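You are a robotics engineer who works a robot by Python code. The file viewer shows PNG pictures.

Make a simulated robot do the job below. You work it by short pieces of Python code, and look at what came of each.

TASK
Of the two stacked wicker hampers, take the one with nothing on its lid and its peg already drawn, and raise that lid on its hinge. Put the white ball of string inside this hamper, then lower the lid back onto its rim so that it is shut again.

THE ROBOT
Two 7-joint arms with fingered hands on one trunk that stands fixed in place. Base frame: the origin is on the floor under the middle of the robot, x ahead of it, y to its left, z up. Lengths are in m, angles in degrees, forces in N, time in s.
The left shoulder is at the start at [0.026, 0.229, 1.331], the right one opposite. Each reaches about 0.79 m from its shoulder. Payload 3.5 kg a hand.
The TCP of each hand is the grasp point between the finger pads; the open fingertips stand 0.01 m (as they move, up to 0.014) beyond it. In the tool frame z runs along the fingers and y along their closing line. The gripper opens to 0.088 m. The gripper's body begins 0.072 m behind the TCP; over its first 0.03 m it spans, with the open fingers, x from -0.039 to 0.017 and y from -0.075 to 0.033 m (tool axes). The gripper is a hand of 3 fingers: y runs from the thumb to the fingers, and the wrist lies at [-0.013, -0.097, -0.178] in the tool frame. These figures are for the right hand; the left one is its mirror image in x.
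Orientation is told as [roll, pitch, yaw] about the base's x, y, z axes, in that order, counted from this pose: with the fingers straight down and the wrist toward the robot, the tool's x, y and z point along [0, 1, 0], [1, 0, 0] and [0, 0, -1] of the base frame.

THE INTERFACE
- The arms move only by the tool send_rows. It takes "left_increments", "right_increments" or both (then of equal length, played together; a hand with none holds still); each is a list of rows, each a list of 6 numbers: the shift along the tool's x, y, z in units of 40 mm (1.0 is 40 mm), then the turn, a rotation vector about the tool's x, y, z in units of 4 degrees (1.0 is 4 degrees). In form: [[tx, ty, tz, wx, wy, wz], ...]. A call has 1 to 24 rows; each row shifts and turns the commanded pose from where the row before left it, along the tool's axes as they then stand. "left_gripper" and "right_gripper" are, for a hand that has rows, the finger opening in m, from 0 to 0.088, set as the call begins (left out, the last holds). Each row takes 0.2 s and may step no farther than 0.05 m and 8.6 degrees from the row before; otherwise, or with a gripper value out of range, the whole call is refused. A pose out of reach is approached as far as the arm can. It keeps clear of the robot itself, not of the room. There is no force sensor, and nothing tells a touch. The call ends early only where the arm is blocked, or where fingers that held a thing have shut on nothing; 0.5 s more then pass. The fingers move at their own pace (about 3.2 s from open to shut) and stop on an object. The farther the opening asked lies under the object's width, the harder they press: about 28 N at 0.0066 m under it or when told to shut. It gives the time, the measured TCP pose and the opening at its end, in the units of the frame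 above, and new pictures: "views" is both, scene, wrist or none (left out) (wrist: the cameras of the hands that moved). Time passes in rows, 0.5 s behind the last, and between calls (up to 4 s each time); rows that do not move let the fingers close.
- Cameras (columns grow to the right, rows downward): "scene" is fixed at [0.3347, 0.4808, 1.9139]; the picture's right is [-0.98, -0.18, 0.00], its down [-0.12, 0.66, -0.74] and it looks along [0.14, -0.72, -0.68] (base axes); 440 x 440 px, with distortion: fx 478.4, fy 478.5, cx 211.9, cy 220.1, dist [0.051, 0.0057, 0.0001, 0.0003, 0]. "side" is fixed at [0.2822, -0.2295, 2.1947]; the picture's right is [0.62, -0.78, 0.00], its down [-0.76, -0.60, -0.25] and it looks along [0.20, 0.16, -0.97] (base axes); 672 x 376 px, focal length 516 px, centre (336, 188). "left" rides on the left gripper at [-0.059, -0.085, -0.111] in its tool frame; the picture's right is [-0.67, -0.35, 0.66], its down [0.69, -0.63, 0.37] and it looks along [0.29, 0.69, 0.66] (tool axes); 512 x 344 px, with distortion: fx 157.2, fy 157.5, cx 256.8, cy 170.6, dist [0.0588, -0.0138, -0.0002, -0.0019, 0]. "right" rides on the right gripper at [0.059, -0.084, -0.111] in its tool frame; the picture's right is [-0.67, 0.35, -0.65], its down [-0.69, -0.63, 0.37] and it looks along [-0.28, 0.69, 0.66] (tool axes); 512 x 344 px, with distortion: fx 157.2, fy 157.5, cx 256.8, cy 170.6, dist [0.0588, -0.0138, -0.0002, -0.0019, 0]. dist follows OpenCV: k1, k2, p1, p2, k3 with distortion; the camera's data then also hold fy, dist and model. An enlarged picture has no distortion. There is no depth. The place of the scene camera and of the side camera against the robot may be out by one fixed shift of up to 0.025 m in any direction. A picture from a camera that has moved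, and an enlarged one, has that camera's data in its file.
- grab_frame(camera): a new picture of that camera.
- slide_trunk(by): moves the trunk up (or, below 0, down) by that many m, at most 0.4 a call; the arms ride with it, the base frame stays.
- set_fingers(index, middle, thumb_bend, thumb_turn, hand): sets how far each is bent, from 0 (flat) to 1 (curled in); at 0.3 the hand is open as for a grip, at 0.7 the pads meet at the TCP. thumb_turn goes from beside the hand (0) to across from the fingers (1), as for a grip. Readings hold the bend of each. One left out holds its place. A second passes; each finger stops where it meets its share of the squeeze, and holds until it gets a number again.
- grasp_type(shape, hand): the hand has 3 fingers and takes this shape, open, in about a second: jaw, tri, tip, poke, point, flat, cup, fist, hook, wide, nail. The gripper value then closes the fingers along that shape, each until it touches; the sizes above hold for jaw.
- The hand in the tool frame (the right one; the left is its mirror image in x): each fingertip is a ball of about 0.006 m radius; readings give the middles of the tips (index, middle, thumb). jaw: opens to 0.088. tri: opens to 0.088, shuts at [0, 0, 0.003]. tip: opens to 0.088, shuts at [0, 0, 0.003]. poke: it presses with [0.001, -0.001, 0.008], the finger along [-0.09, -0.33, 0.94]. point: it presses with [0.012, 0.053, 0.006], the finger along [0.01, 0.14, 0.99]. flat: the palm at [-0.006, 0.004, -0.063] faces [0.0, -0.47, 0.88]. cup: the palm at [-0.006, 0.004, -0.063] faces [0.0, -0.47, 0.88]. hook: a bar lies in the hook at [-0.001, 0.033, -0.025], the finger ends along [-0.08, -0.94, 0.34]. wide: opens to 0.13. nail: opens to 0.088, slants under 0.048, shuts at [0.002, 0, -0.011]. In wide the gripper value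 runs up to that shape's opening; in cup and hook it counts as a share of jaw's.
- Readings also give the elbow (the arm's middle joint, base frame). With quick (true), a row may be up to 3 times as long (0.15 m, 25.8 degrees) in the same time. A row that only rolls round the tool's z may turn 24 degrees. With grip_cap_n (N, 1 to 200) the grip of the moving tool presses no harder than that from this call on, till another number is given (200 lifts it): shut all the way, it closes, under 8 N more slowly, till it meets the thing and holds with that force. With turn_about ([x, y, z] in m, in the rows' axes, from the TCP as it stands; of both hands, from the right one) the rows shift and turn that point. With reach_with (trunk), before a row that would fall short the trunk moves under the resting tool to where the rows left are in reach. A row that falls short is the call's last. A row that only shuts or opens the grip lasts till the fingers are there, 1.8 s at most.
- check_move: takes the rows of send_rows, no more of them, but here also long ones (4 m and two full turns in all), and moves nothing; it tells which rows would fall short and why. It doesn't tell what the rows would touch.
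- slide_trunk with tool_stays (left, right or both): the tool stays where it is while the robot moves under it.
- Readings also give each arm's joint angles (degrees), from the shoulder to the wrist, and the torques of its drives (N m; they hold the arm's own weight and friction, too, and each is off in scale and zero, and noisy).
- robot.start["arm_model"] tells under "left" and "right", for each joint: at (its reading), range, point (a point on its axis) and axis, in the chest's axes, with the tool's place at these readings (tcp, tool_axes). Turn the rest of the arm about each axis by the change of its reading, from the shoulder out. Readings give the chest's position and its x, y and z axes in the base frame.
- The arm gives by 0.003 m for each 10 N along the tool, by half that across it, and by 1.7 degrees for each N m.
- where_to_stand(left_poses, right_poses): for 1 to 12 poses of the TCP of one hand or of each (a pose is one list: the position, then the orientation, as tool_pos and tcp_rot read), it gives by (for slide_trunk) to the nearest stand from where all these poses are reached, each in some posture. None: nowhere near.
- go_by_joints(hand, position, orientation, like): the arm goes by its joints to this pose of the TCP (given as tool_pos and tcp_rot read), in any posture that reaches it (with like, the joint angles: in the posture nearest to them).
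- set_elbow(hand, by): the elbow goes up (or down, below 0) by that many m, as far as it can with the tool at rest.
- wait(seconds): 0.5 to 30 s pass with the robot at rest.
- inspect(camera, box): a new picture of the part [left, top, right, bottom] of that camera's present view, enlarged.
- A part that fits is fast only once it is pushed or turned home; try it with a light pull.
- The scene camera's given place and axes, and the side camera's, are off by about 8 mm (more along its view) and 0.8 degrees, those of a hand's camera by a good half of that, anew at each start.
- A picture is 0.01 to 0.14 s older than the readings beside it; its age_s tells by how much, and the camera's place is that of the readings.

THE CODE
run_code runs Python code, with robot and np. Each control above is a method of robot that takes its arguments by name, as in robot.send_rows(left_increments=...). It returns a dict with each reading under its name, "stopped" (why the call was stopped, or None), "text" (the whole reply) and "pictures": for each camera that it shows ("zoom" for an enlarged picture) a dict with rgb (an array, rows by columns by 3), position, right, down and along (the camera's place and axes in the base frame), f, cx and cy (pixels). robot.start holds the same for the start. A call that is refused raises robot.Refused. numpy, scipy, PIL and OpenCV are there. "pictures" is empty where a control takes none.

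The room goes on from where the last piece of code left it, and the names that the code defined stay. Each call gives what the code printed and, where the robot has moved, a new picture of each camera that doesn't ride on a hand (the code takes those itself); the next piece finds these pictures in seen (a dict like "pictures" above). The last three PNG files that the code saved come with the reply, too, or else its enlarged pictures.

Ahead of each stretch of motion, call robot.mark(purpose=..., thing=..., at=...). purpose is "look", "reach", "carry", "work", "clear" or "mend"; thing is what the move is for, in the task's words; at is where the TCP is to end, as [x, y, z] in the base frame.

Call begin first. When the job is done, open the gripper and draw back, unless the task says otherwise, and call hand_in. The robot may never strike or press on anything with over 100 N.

Request:
begin()

```text
The code runs in /workdir/runs/start0.
time: 0.0
left_tool_pos: [0.336, 0.0664, 1.5831]
left_tcp_rot: [0.0, 0.1, 0.0]
left_gripper_width: 0.0876
left_shape: jaw
left_bend: [0.3, 0.3, 0.3, 0.97]
left_fingertips: [[-0.0055, 0.0489, 0.0021], [0.0095, 0.0493, 0.0031], [0.0001, -0.0494, 0.0016]]
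left_joint angles: [152.8, 52.3, -84.6, 76.0, -111.6, 128.8, -167.7]
left_joint torques: [6.78, 1.7, 2.29, -3.61, -0.28, -0.42, 0.09]
left_elbow: [0.1485, 0.3003, 1.5974]
right_tool_pos: [0.3788, -0.2752, 1.601]
right_tcp_rot: [0.0, 0.0, 0.0]
right_gripper_width: 0.0876
right_shape: jaw
right_bend: [0.3, 0.3, 0.3, 0.97]
right_fingertips: [[0.0041, 0.0493, 0.0022], [-0.0088, 0.0493, 0.003], [0.0002, -0.0506, 0.0011]]
right_joint angles: [144.5, 72.3, -81.4, 69.8, 158.0, -139.2, 84.5]
right_joint torques: [7.34, -2.66, 2.78, -1.87, -0.17, 0.11, 0.06]
right_elbow: [0.1439, -0.4006, 1.5496]
trunk travel left (down, up): [-0.37, 0.085]
chest position: [-0.0228, 0.0, 1.3012]
chest axes: [[0.9998, 0.0, -0.0219], [0.0, 1.0, 0.0007], [0.0219, -0.0007, 0.9998]]
at 0 s; pictures: scene, side
```

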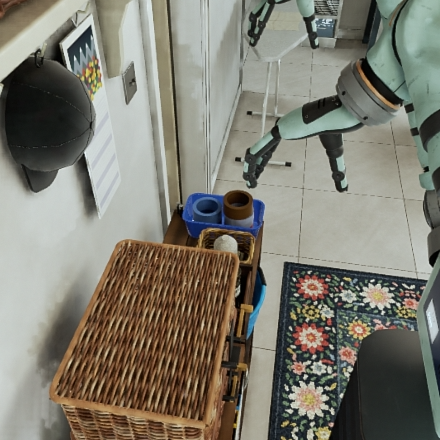

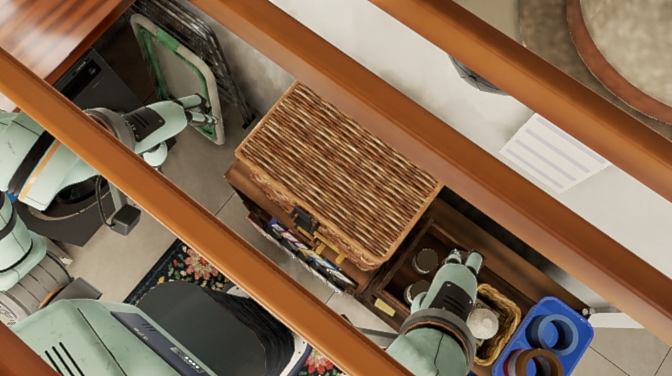

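```python
from PIL import Image
import json
print(robot.start.keys())
print(robot.start['arm_model'])
for k,v in robot.start['pictures'].items():
    print(k,{a:b for a,b in v.items() if a!='rgb'})
def save(p,name,scale=1):
    im=Image.fromarray(np.asarray(p['rgb']).astype(np.uint8))
    if scale!=1: im=im.resize((int(im.width*scale),int(im.height*scale)),Image.LANCZOS)
    im.save(name)
L=robot.grab_frame(camera='left'); R=robot.grab_frame(camera='right')
print(L['text'])
save(L['pictures']['left'],'l.png',2); save(R['pictures']['right'],'r.png',2)
z=robot.inspect(camera='scene',box=[150,170,310,440]); print(z['text']); save(z['pictures']['zoom'],'z.png')
```

```text
dict_keys(['stopped', 'text', 'time', 'left_tool_pos', 'left_tcp_rot', 'left_gripper_width', 'left_shape', 'left_bend', 'left_fingertips', 'left_joint angles', 'left_joint torques', 'left_elbow', 'right_tool_pos', 'right_tcp_rot', 'right_gripper_width', 'right_shape', 'right_bend', 'right_fingertips', 'right_joint angles', 'right_joint torques', 'right_elbow', 'trunk travel left (down, up)', 'chest position', 'chest axes', 'pictures', 'arm_model'])
{'left': {'at': [152.75, 52.35, -84.61, 75.99, -111.61, 128.84, -167.74], 'range': [[-66.0, 170.0], [-23.0, 147.0], [-147.0, 147.0], [2.0, 144.0], [-164.0, 164.0], [-164.0, 164.0], [-172.0, 172.0]], 'point': [[0.0384, 0.1739, -0.004], [0.0474, 0.2302, 0.032], [0.0811, 0.2605, 0.1101], [0.1649, 0.3042, 0.3007], [0.1983, 0.2441, 0.3677], [0.2495, 0.0825, 0.4628], [0.2836, 0.0825, 0.4196]], 'axis': [[0.0004, -0.9555, -0.2949], [-0.8896, -0.135, 0.4363], [-0.3731, -0.336, -0.8648], [0.9104, 0.0469, -0.411], [-0.2637, 0.8314, -0.4892], [-0.1656, 0.8467, 0.5057], [-0.6195, 0.0007, 0.785]], 'slides': [False, False, False, False, False, False, False], 'tcp': [0.3504, 0.0697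, 0.2871], 'tool_axes': [[-0.0001, 1.0, -0.0009], [0.9998, 0.0001, 0.0223], [0.0223, -0.0009, -0.9998]]}, 'right': {'at': [144.54, 72.35, -81.36, 69.77, 158.03, -139.2, 84.49], 'range': [[-66.0, 170.0], [-23.0, 147.0], [-147.0, 147.0], [2.0, 144.0], [-164.0, 164.0], [-164.0, 164.0], [-172.0, 172.0]], 'point': [[0.0384, -0.1721, -0.0037], [0.0499, -0.2288, 0.0309], [0.0797, -0.2872, 0.093], [0.1594, -0.4014, 0.2538], [0.2052, -0.3816, 0.3358], [0.2908, -0.2862, 0.4819], [0.3249, -0.2863, 0.4388]], 'axis': [[-0.0004, -0.9551, 0.2962], [0.8153, -0.1718, -0.553], [0.3305, -0.6461, 0.688], [-0.8774, 0.0582, 0.4762], [0.4405, 0.4907, 0.7518], [0.9865, -0.083, 0.1414], [0.6195, -0.0005, -0.785]], 'slides': [False, False, False, False, False, False, False], 'tcp': [0.3917, -0.2737, 0.3063], 'tool_axes': [[0.0, 1.0, -0.0007], [0.9998, 0.0001, 0.0224], [0.0224, -0.0007, -0.9998]]}}
scene {'position': array([0.3347, 0.4808, 1.9139]), 'right': array([-0.9827, -0.185 ,  0.    ]), 'down': array([-0.1249,  0.6635, -0.7377]), 'along': array([ 0.1365, -0.7249, -0.6751]), 'f': 478.4, 'cx': 211.9, 'cy': 220.1, 'fy': 478.5, 'dist': array([0.051 , 0.0057, 0.0001, 0.0003, 0.    ]), 'model': 'radial', 'age_s': 0.046}
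right {'position': array([ 0.2945, -0.2159,  1.7099]), 'right': array([ 0.3498, -0.6704,  0.6543]), 'down': array([-0.6289, -0.6857, -0.3664]), 'along': array([ 0.6943, -0.2834, -0.6615]), 'f': 157.2, 'cx': 256.8, 'cy': 170.6, 'fy': 157.5, 'dist': array([ 0.0588, -0.0138, -0.0002, -0.0019,  0.    ]), 'model': 'radial', 'age_s': 0.055}
left {'position': array([0.2517, 0.0083, 1.6937]), 'right': array([-0.3494, -0.6701, -0.6549]), 'down': array([-0.6313,  0.6848, -0.364 ]), 'along': array([ 0.6924,  0.2862, -0.6623]), 'f': 157.2, 'cx': 256.8, 'cy': 170.6, 'fy': 157.5, 'dist': array([ 0.0588, -0.0138, -0.0002, -0.0019,  0.    ]), 'model': 'radial', 'age_s': 0.031}
side {'position': array([ 0.2822, -0.2295,  2.1947]), 'right': array([ 0.622, -0.783,  0.   ]), 'down': array([-0.7574, -0.6017, -0.2538]), 'along': array([ 0.1987,  0.1578, -0.9673]), 'f': 516.5, 'cx': 336.0, 'cy': 188.0, 'age_s': 0.033}
taken
1.64 times; it has an f, cx and cy of its own
at 0 s; pictures: l.png, r.png, z.png
```

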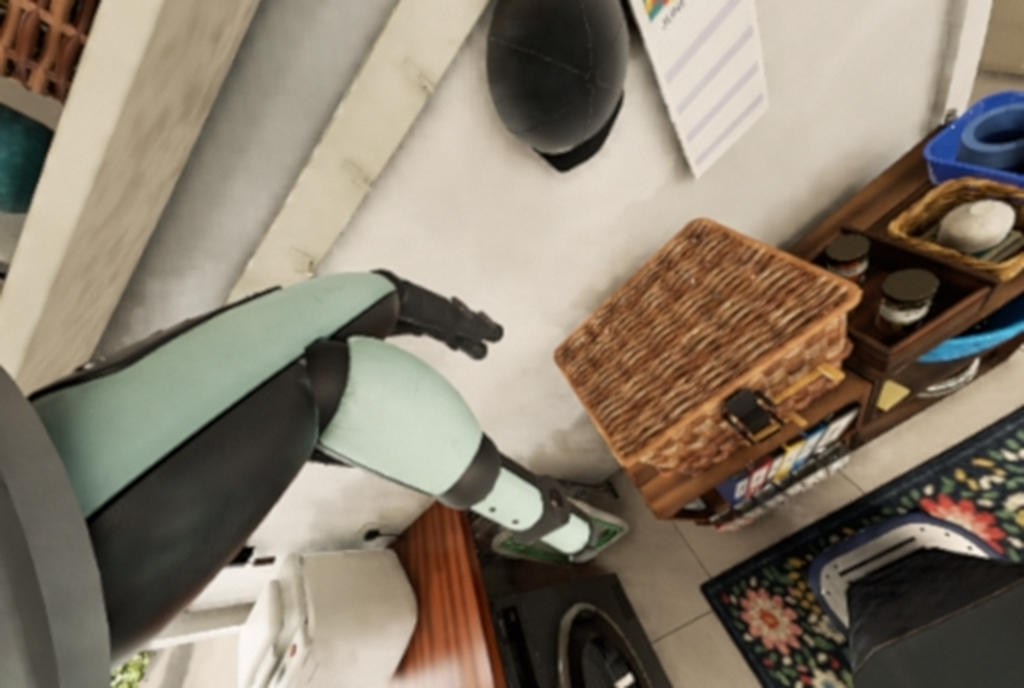

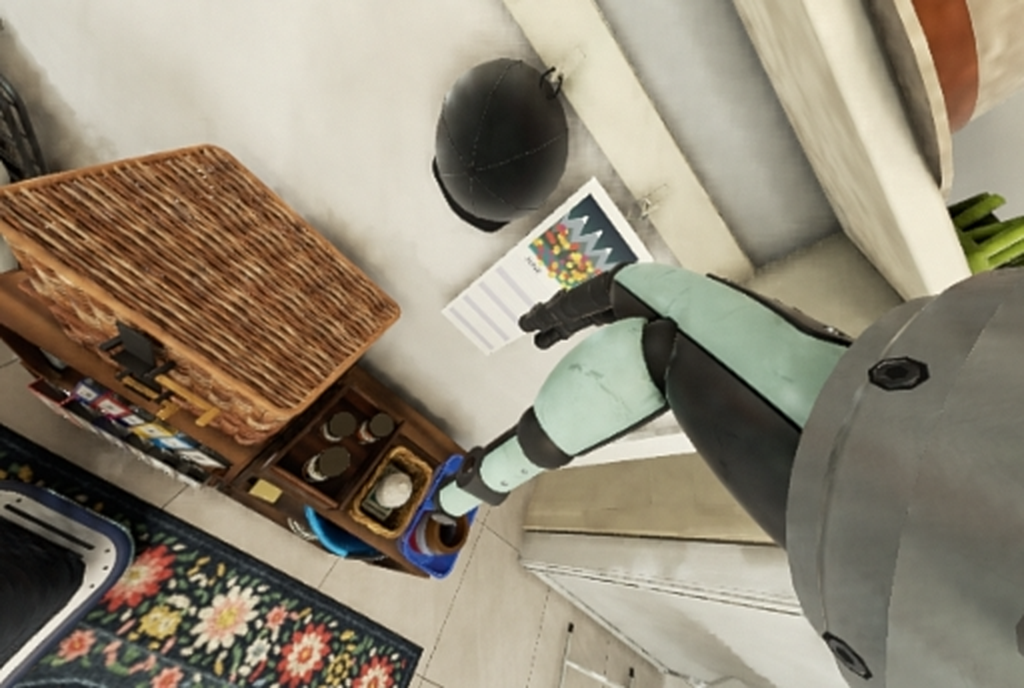

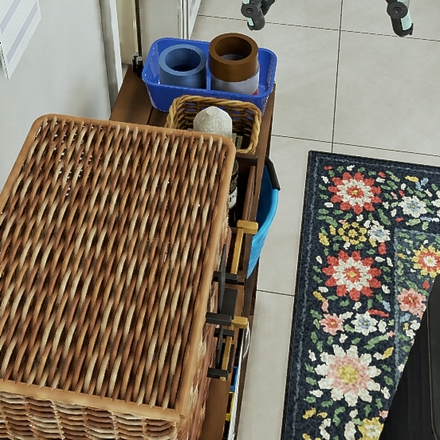

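```python
def insp(cam,box,name,scale=1):
    z=robot.inspect(camera=cam,box=box); p=z['pictures']['zoom']; save(p,name,scale); print(name,p['rgb'].shape,z['text']); return p
A=insp('left',[345,165,435,235],'a.png',2)
B=insp('right',[35,145,125,225],'b.png',2)
C=insp('side',[270,190,370,280],'c.png',2)
```

```text
a.png (346, 512, 3) 5.05 times; it has an f, cx and cy of its own
b.png (346, 512, 3) 4.49 times; it has an f, cx and cy of its own
c.png (376, 672, 3) 4.18 times; it has an f, cx and cy of its own
at 0 s; pictures: a.png, b.png, c.png
```

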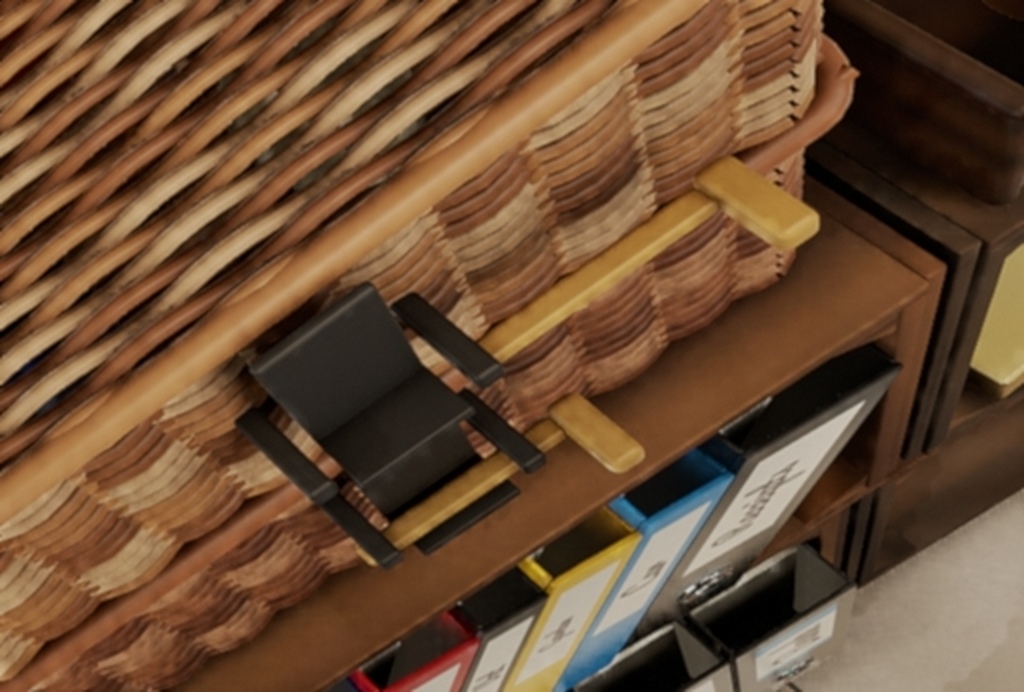

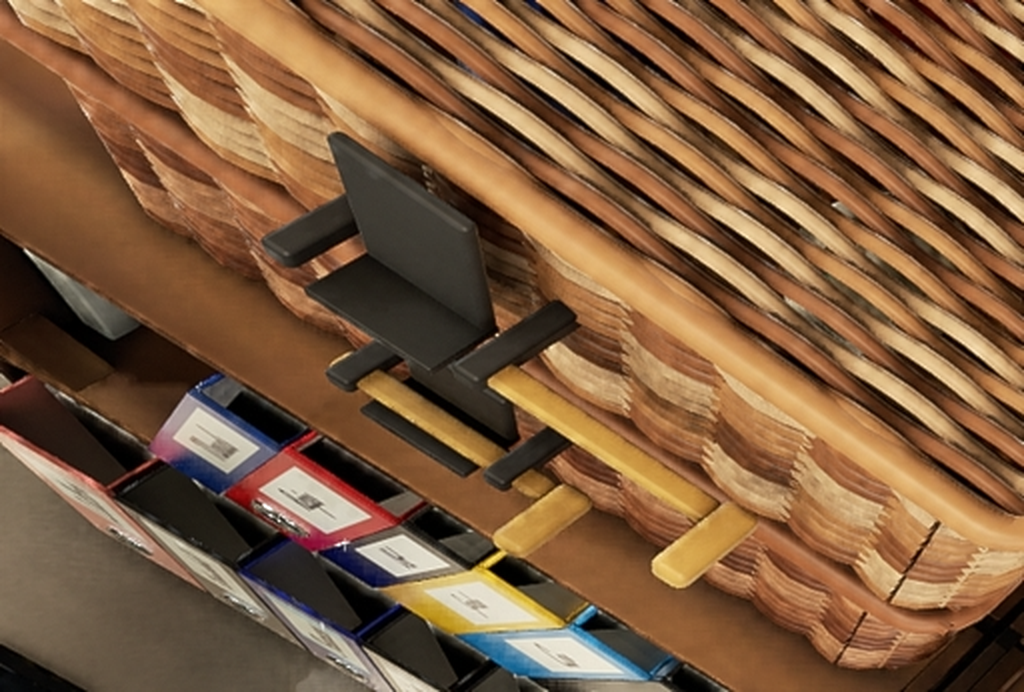

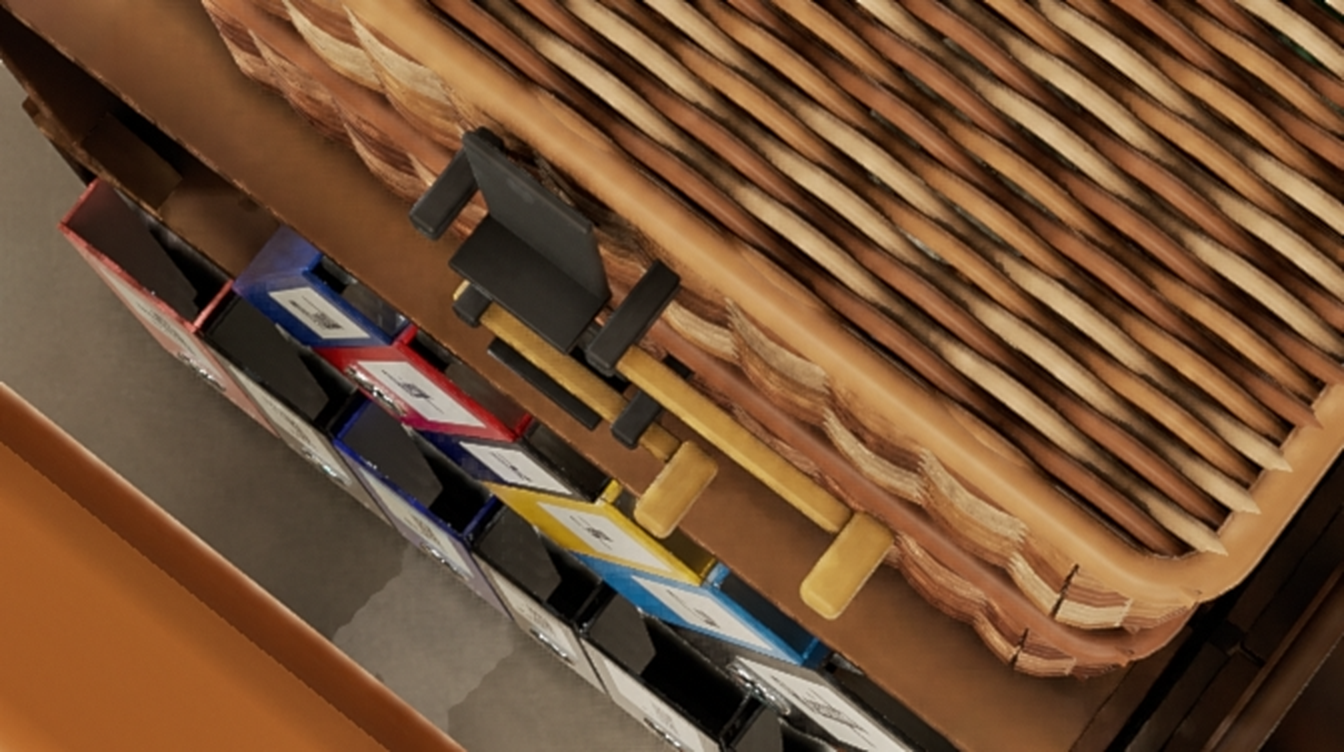

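```python
import cv2
np.set_printoptions(precision=4,suppress=True,linewidth=150)
def ray(p,u,v):
    f=p['f']; fy=p.get('fy',f)
    if 'dist' in p and p['dist'] is not None:
        K=np.array([[f,0,p['cx']],[0,fy,p['cy']],[0,0,1]])
        x,y=cv2.undistortPoints(np.array([[[u,v]]],float),K,np.array(p['dist'],float))[0,0]
    else: x,y=(u-p['cx'])/f,(v-p['cy'])/fy
    d=np.array(p['along'])+x*np.array(p['right'])+y*np.array(p['down'])
    return np.array(p['position'],float),d/np.linalg.norm(d)
def tri(*obs):
    A_=np.zeros((3,3));b=np.zeros(3);rs=[ray(*o) for o in obs]
    for o,d in rs:
        M=np.eye(3)-np.outer(d,d);A_+=M;b+=M@o
    X=np.linalg.solve(A_,b)
    return X,[round(float(np.linalg.norm(np.cross(X-o,d))),4) for o,d in rs]
def proj(p,X):
    q=np.array(X)-p['position'];x,y,z=q@p['right'],q@p['down'],q@p['along'];x/=z;y/=z
    if 'dist' in p and p['dist'] is not None:
        k1,k2,p1,p2,k3=p['dist'];r2=x*x+y*y;s=1+k1*r2+k2*r2*r2+k3*r2**3
        x,y=x*s+2*p1*x*y+p2*(r2+2*x*x),y*s+p1*(r2+2*y*y)+2*p2*x*y
    return np.array([p['cx']+p['f']*x,p['cy']+p.get('fy',p['f'])*y])
def onz(p,u,v,z):
    o,d=ray(p,u,v);return o+d*(z-o[2])/d[2]
for p in (A,B,C): print({a:b for a,b in p.items() if a!='rgb'})
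pts={'plate top L':((250,365),(332,135),(467,137)),
'plate top R':((368,287),(472,225),(590,232)),
'tab outer L':((360,484),(307,290),(450,264)),
'tab outer R':((472,410),(432,369),(564,351)),
'tab inner R':((423,368),(493,330),(608,293)),
'tab inner L':((320,440),(367,254),(490,213)),
'peg handle tip':((803,228),(672,575),(822,603)),
'loopL tip':((324,490),(277,247),(423,218)),
'loopR tip':((490,372),(467,370),(600,355)),
}
for k,(a,b,c) in pts.items():
    print(k,tri((A,a[0]/2,a[1]/2),(B,b[0]/2,b[1]/2)),tri((A,a[0]/2,a[1]/2),(B,b[0]/2,b[1]/2),(C,c[0]/2,c[1]/2)))
A2=insp('left',[265,95,445,245],'a.png',2)
B2=insp('right',[0,60,210,230],'b.png',2)
C2=insp('side',[220,70,460,290],'c.png',2)
```

```text
{'position': array([0.2517, 0.0083, 1.6937]), 'right': array([-0.3494, -0.6701, -0.6549]), 'down': array([-0.6313,  0.6848, -0.364 ]), 'along': array([ 0.6924,  0.2862, -0.6623]), 'f': 794.5, 'cx': -394.0, 'cy': 27.6, 'age_s': 0.031}
{'position': array([ 0.2945, -0.2159,  1.7099]), 'right': array([ 0.3498, -0.6704,  0.6543]), 'down': array([-0.6289, -0.6857, -0.3664]), 'along': array([ 0.6943, -0.2834, -0.6615]), 'f': 706.1, 'cx': 1006.6, 'cy': 110.7, 'age_s': 0.055}
{'position': array([ 0.2822, -0.2295,  2.1947]), 'right': array([ 0.622, -0.783,  0.   ]), 'down': array([-0.7574, -0.6017, -0.2538]), 'along': array([ 0.1987,  0.1578, -0.9673]), 'f': 2157.9, 'cx': 402.8, 'cy': -8.4, 'age_s': 0.033}
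plate top L (array([0.414 , 0.0006, 1.1555]), [0.0041, 0.0041]) (array([ 0.4143, -0.0054,  1.1523]), [0.0063, 0.0088, 0.0126])
plate top R (array([ 0.4143, -0.0369,  1.1539]), [0.0057, 0.0057]) (array([ 0.4156, -0.0429,  1.1466]), [0.0066, 0.0107, 0.0132])
tab outer L (array([0.3964, 0.0023, 1.0561]), [0.0053, 0.0053]) (array([ 0.3972, -0.0034,  1.05  ]), [0.0067, 0.0099, 0.0128])
tab outer R (array([ 0.396 , -0.0373,  1.0586]), [0.0062, 0.0062]) (array([ 0.3978, -0.0426,  1.0476]), [0.0067, 0.0109, 0.0124])
tab inner R (array([ 0.4138, -0.0371,  1.0585]), [0.0065, 0.0065]) (array([ 0.4167, -0.0421,  1.0464]), [0.0071, 0.0108, 0.012])
tab inner L (array([0.4122, 0.0011, 1.0614]), [0.0054, 0.0054]) (array([ 0.4135, -0.0042,  1.0545]), [0.0067, 0.0097, 0.0123])
peg handle tip (array([ 0.3831, -0.1328,  1.0734]), [0.0062, 0.0062]) (array([ 0.3869, -0.1398,  1.0522]), [0.0058, 0.0119, 0.0118])
loopL tip (array([0.3979, 0.0115, 1.0722]), [0.006, 0.006]) (array([0.3994, 0.0064, 1.066 ]), [0.0074, 0.0097, 0.012])
loopR tip (array([ 0.3979, -0.0478,  1.0761]), [0.0063, 0.0063]) (array([ 0.4005, -0.0531,  1.0634]), [0.0068, 0.011, 0.0124])
a.png (346, 512, 3) 2.34 times; it has an f, cx and cy of its own
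b.png (346, 512, 3) 2.08 times; it has an f, cx and cy of its own
c.png (376, 672, 3) 1.71 times; it has an f, cx and cy of its own
at 0 s; pictures: a.png, b.png, c.png
```

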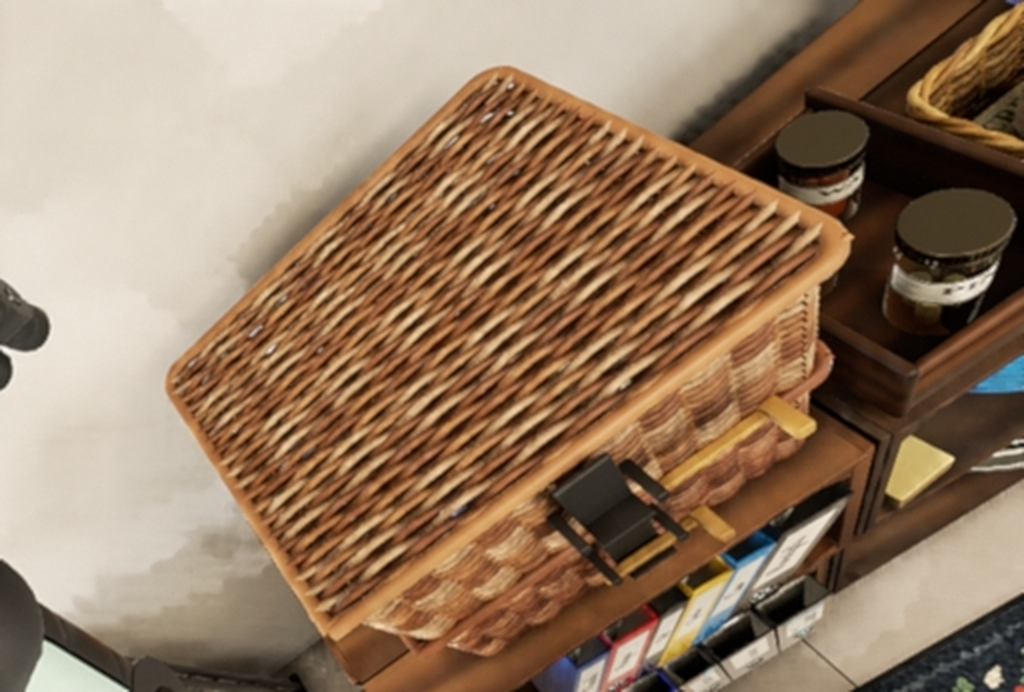

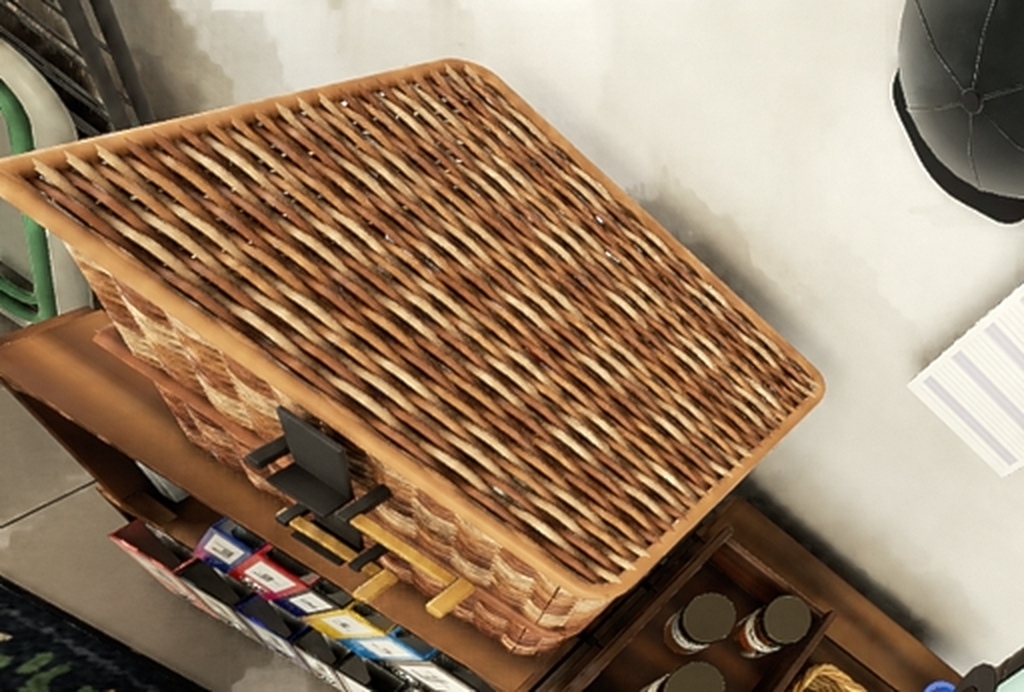

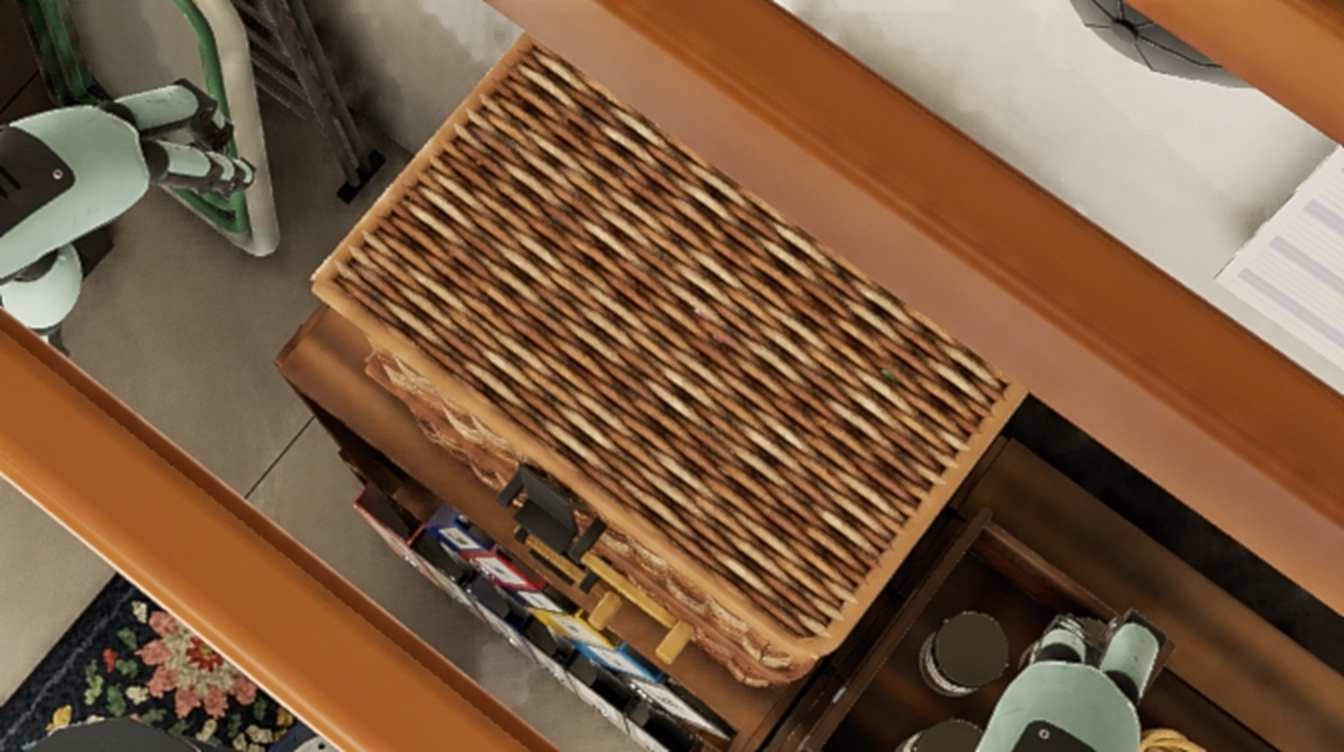

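```python
S1=insp('scene',[195,290,305,420],'a.png',2)
S2=insp('scene',[40,220,260,440],'b.png',2.5)
S3=insp('scene',[180,185,270,275],'c.png',2)
```

```text
a.png (440, 440, 3) 3.43 times; it has an f, cx and cy of its own
b.png (440, 440, 3) 2.01 times; it has an f, cx and cy of its own
c.png (440, 440, 3) 4.89 times; it has an f, cx and cy of its own
at 0 s; pictures: a.png, b.png, c.png
```

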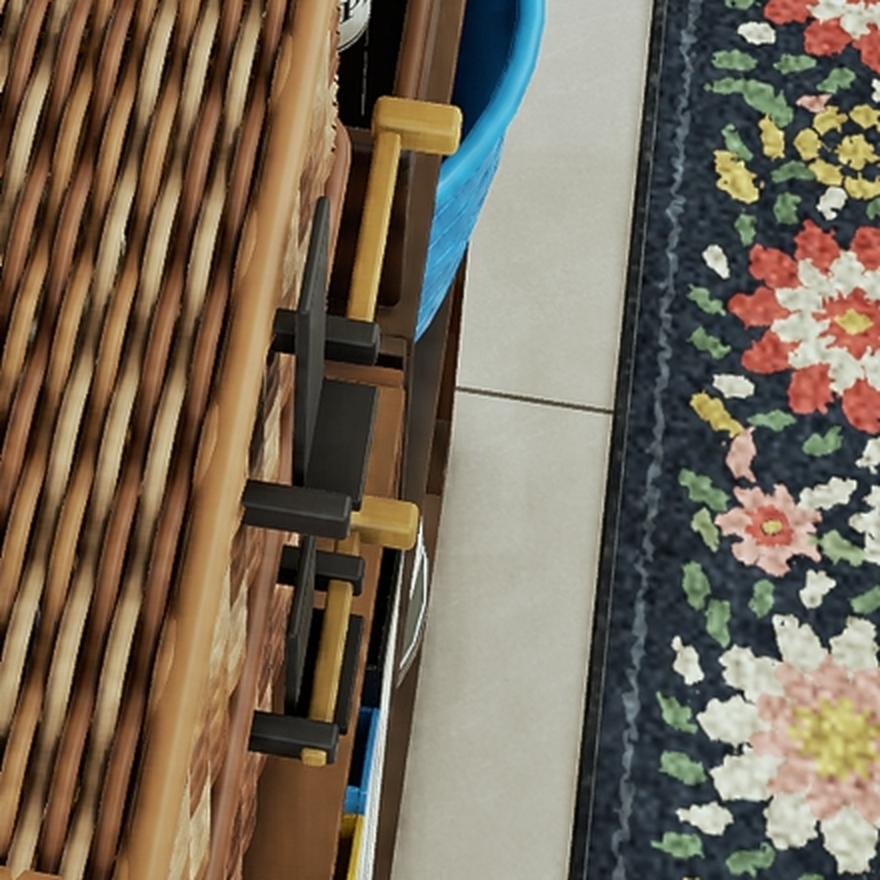

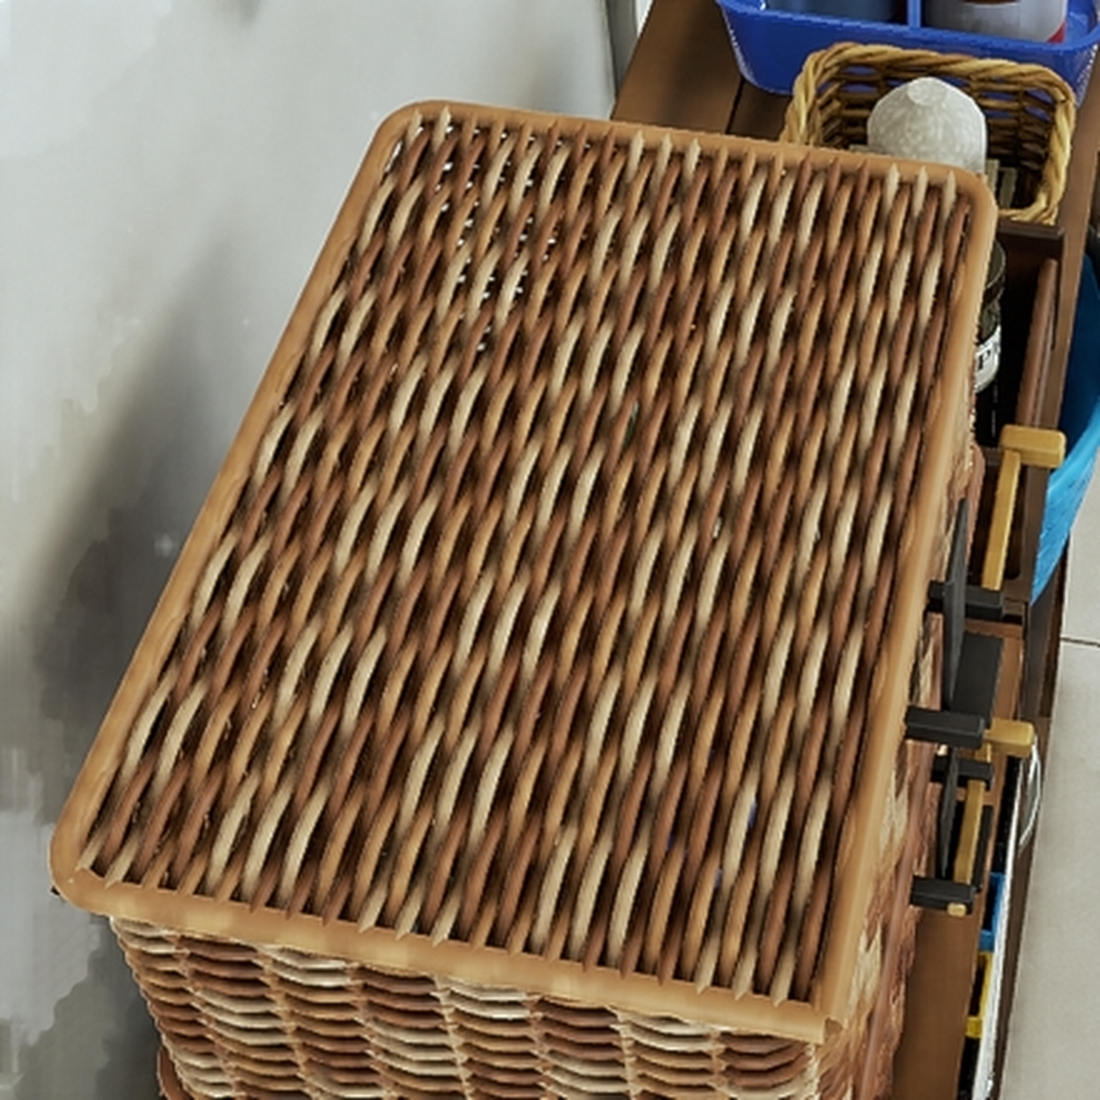

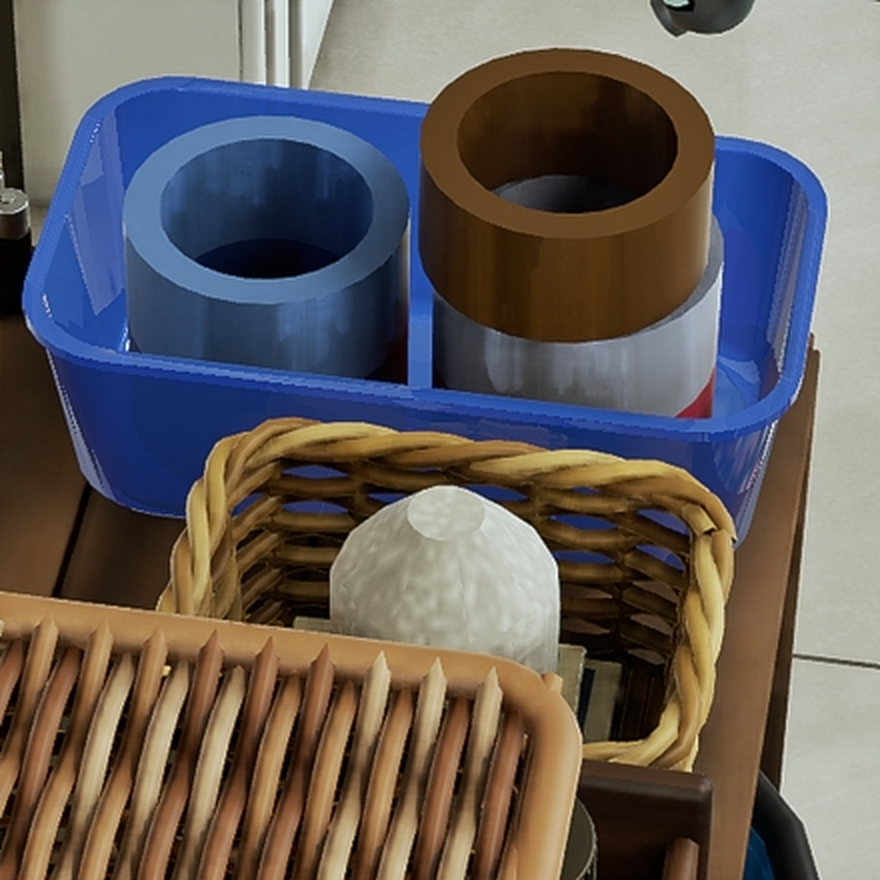

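```python
A3=insp('left',[412,55,512,175],'a.png',2)
B3=insp('right',[140,195,250,290],'b.png',2)
C3=insp('side',[440,270,600,376],'c.png',2)
```

```text
a.png (346, 512, 3) 3.03 times; it has an f, cx and cy of its own
b.png (346, 512, 3) 3.74 times; it has an f, cx and cy of its own
c.png (376, 672, 3) 3.55 times; it has an f, cx and cy of its own
at 0 s; pictures: a.png, b.png, c.png
```

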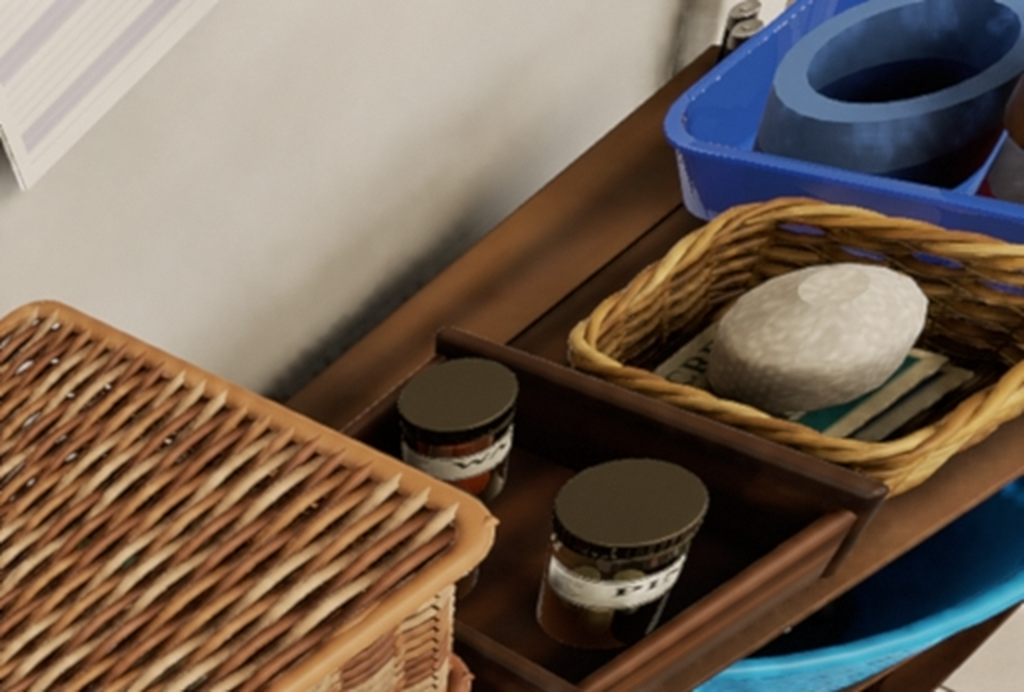

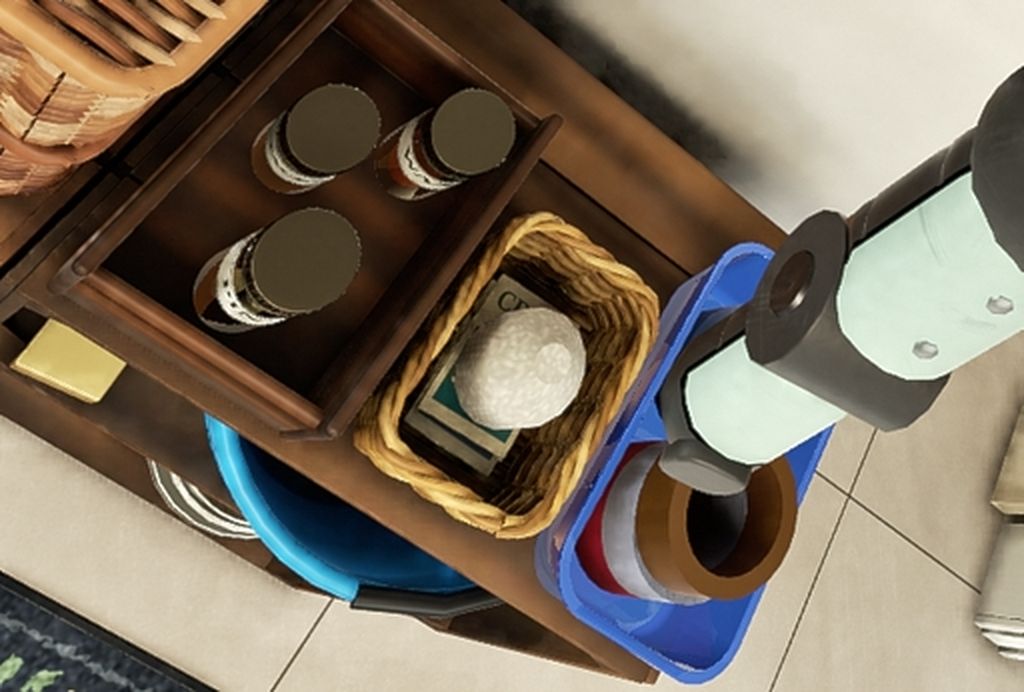

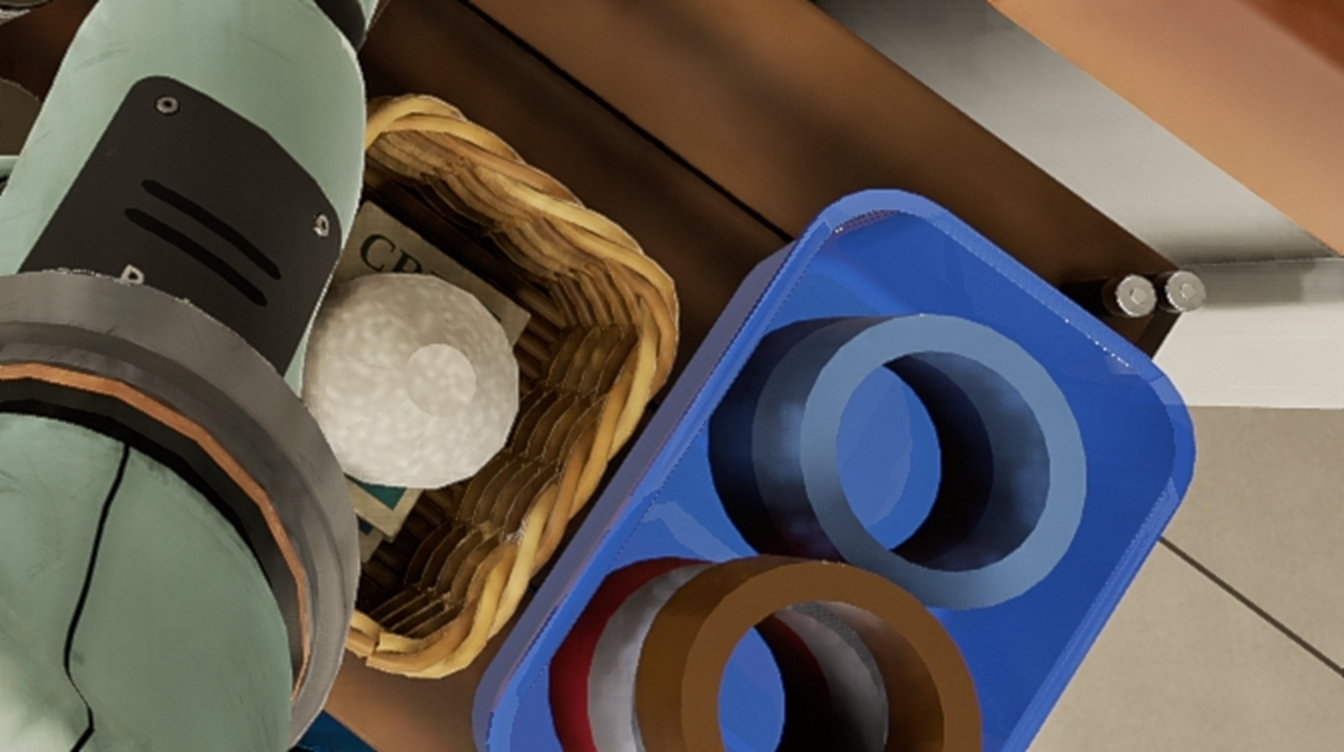

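```python
S4=insp('scene',[230,100,360,210],'a.png',2)
S5=insp('scene',[235,0,335,70],'b.png',2)
C4=insp('side',[125,80,225,180],'c.png',2)
```

```text
a.png (440, 440, 3) 3.40 times; it has an f, cx and cy of its own
b.png (440, 440, 3) 4.43 times; it has an f, cx and cy of its own
c.png (376, 672, 3) 3.76 times; it has an f, cx and cy of its own
at 0 s; pictures: a.png, b.png, c.png
```

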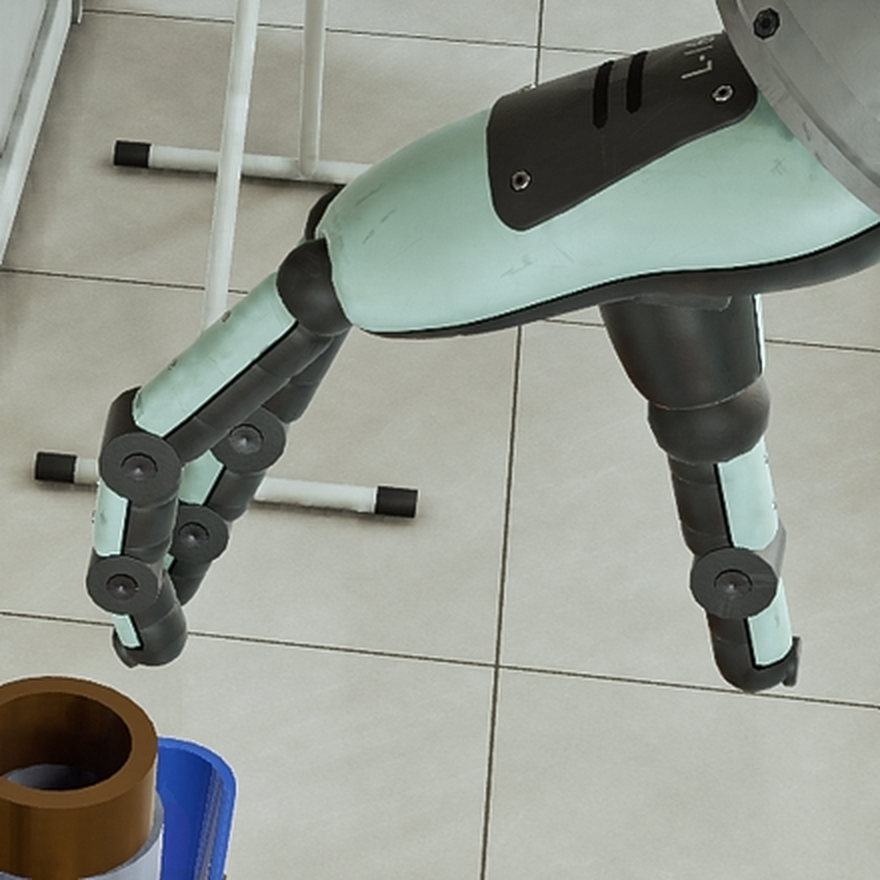

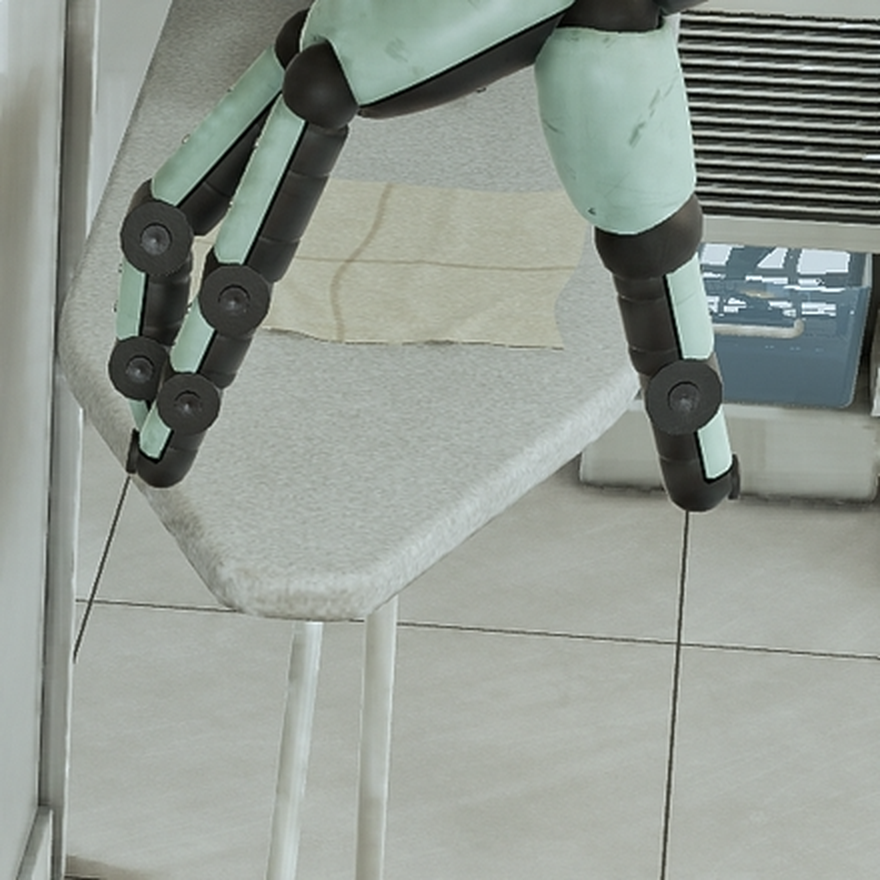

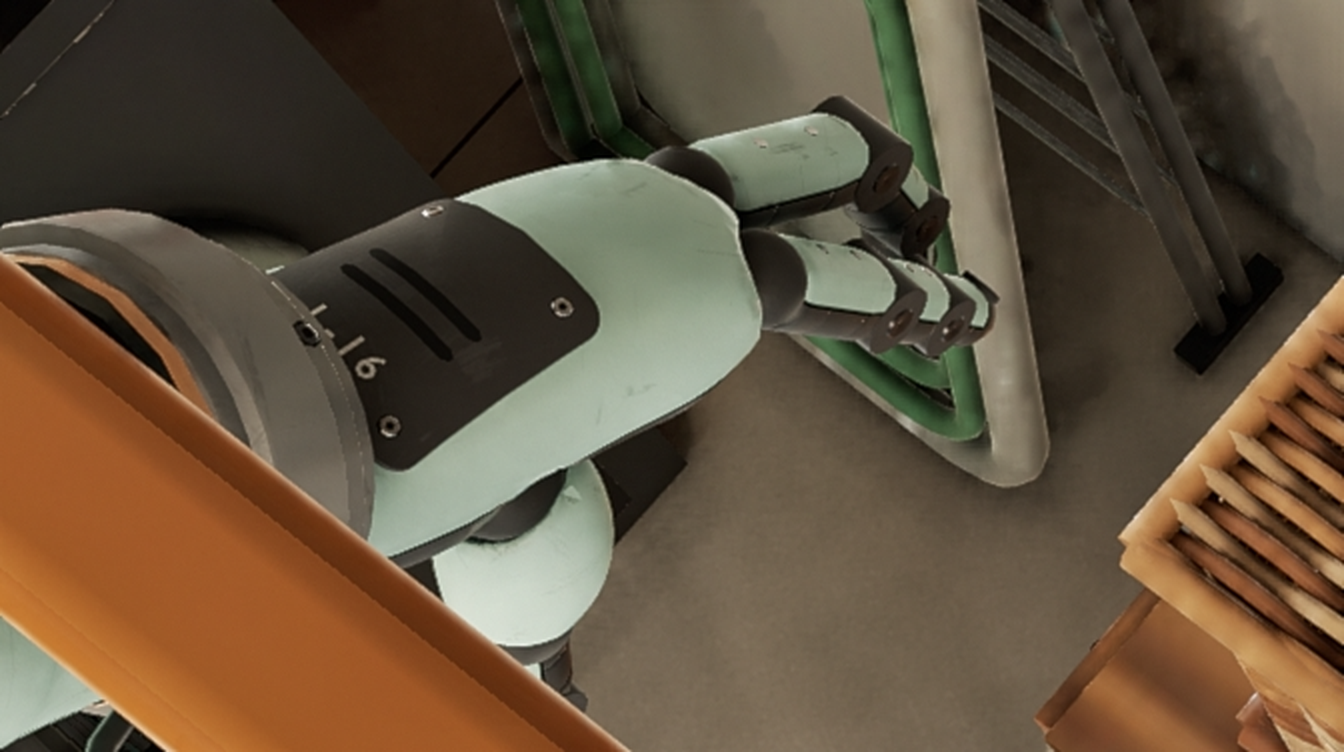

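```python
A4=insp('left',[190,130,330,290],'a.png',2)
B4=insp('right',[190,120,330,280],'b.png',2)
C5=insp('side',[410,225,510,305],'c.png',2)
```

```text
a.png (346, 512, 3) 2.21 times; it has an f, cx and cy of its own
b.png (346, 512, 3) 2.20 times; it has an f, cx and cy of its own
c.png (376, 672, 3) 4.70 times; it has an f, cx and cy of its own
at 0 s; pictures: a.png, b.png, c.png
```

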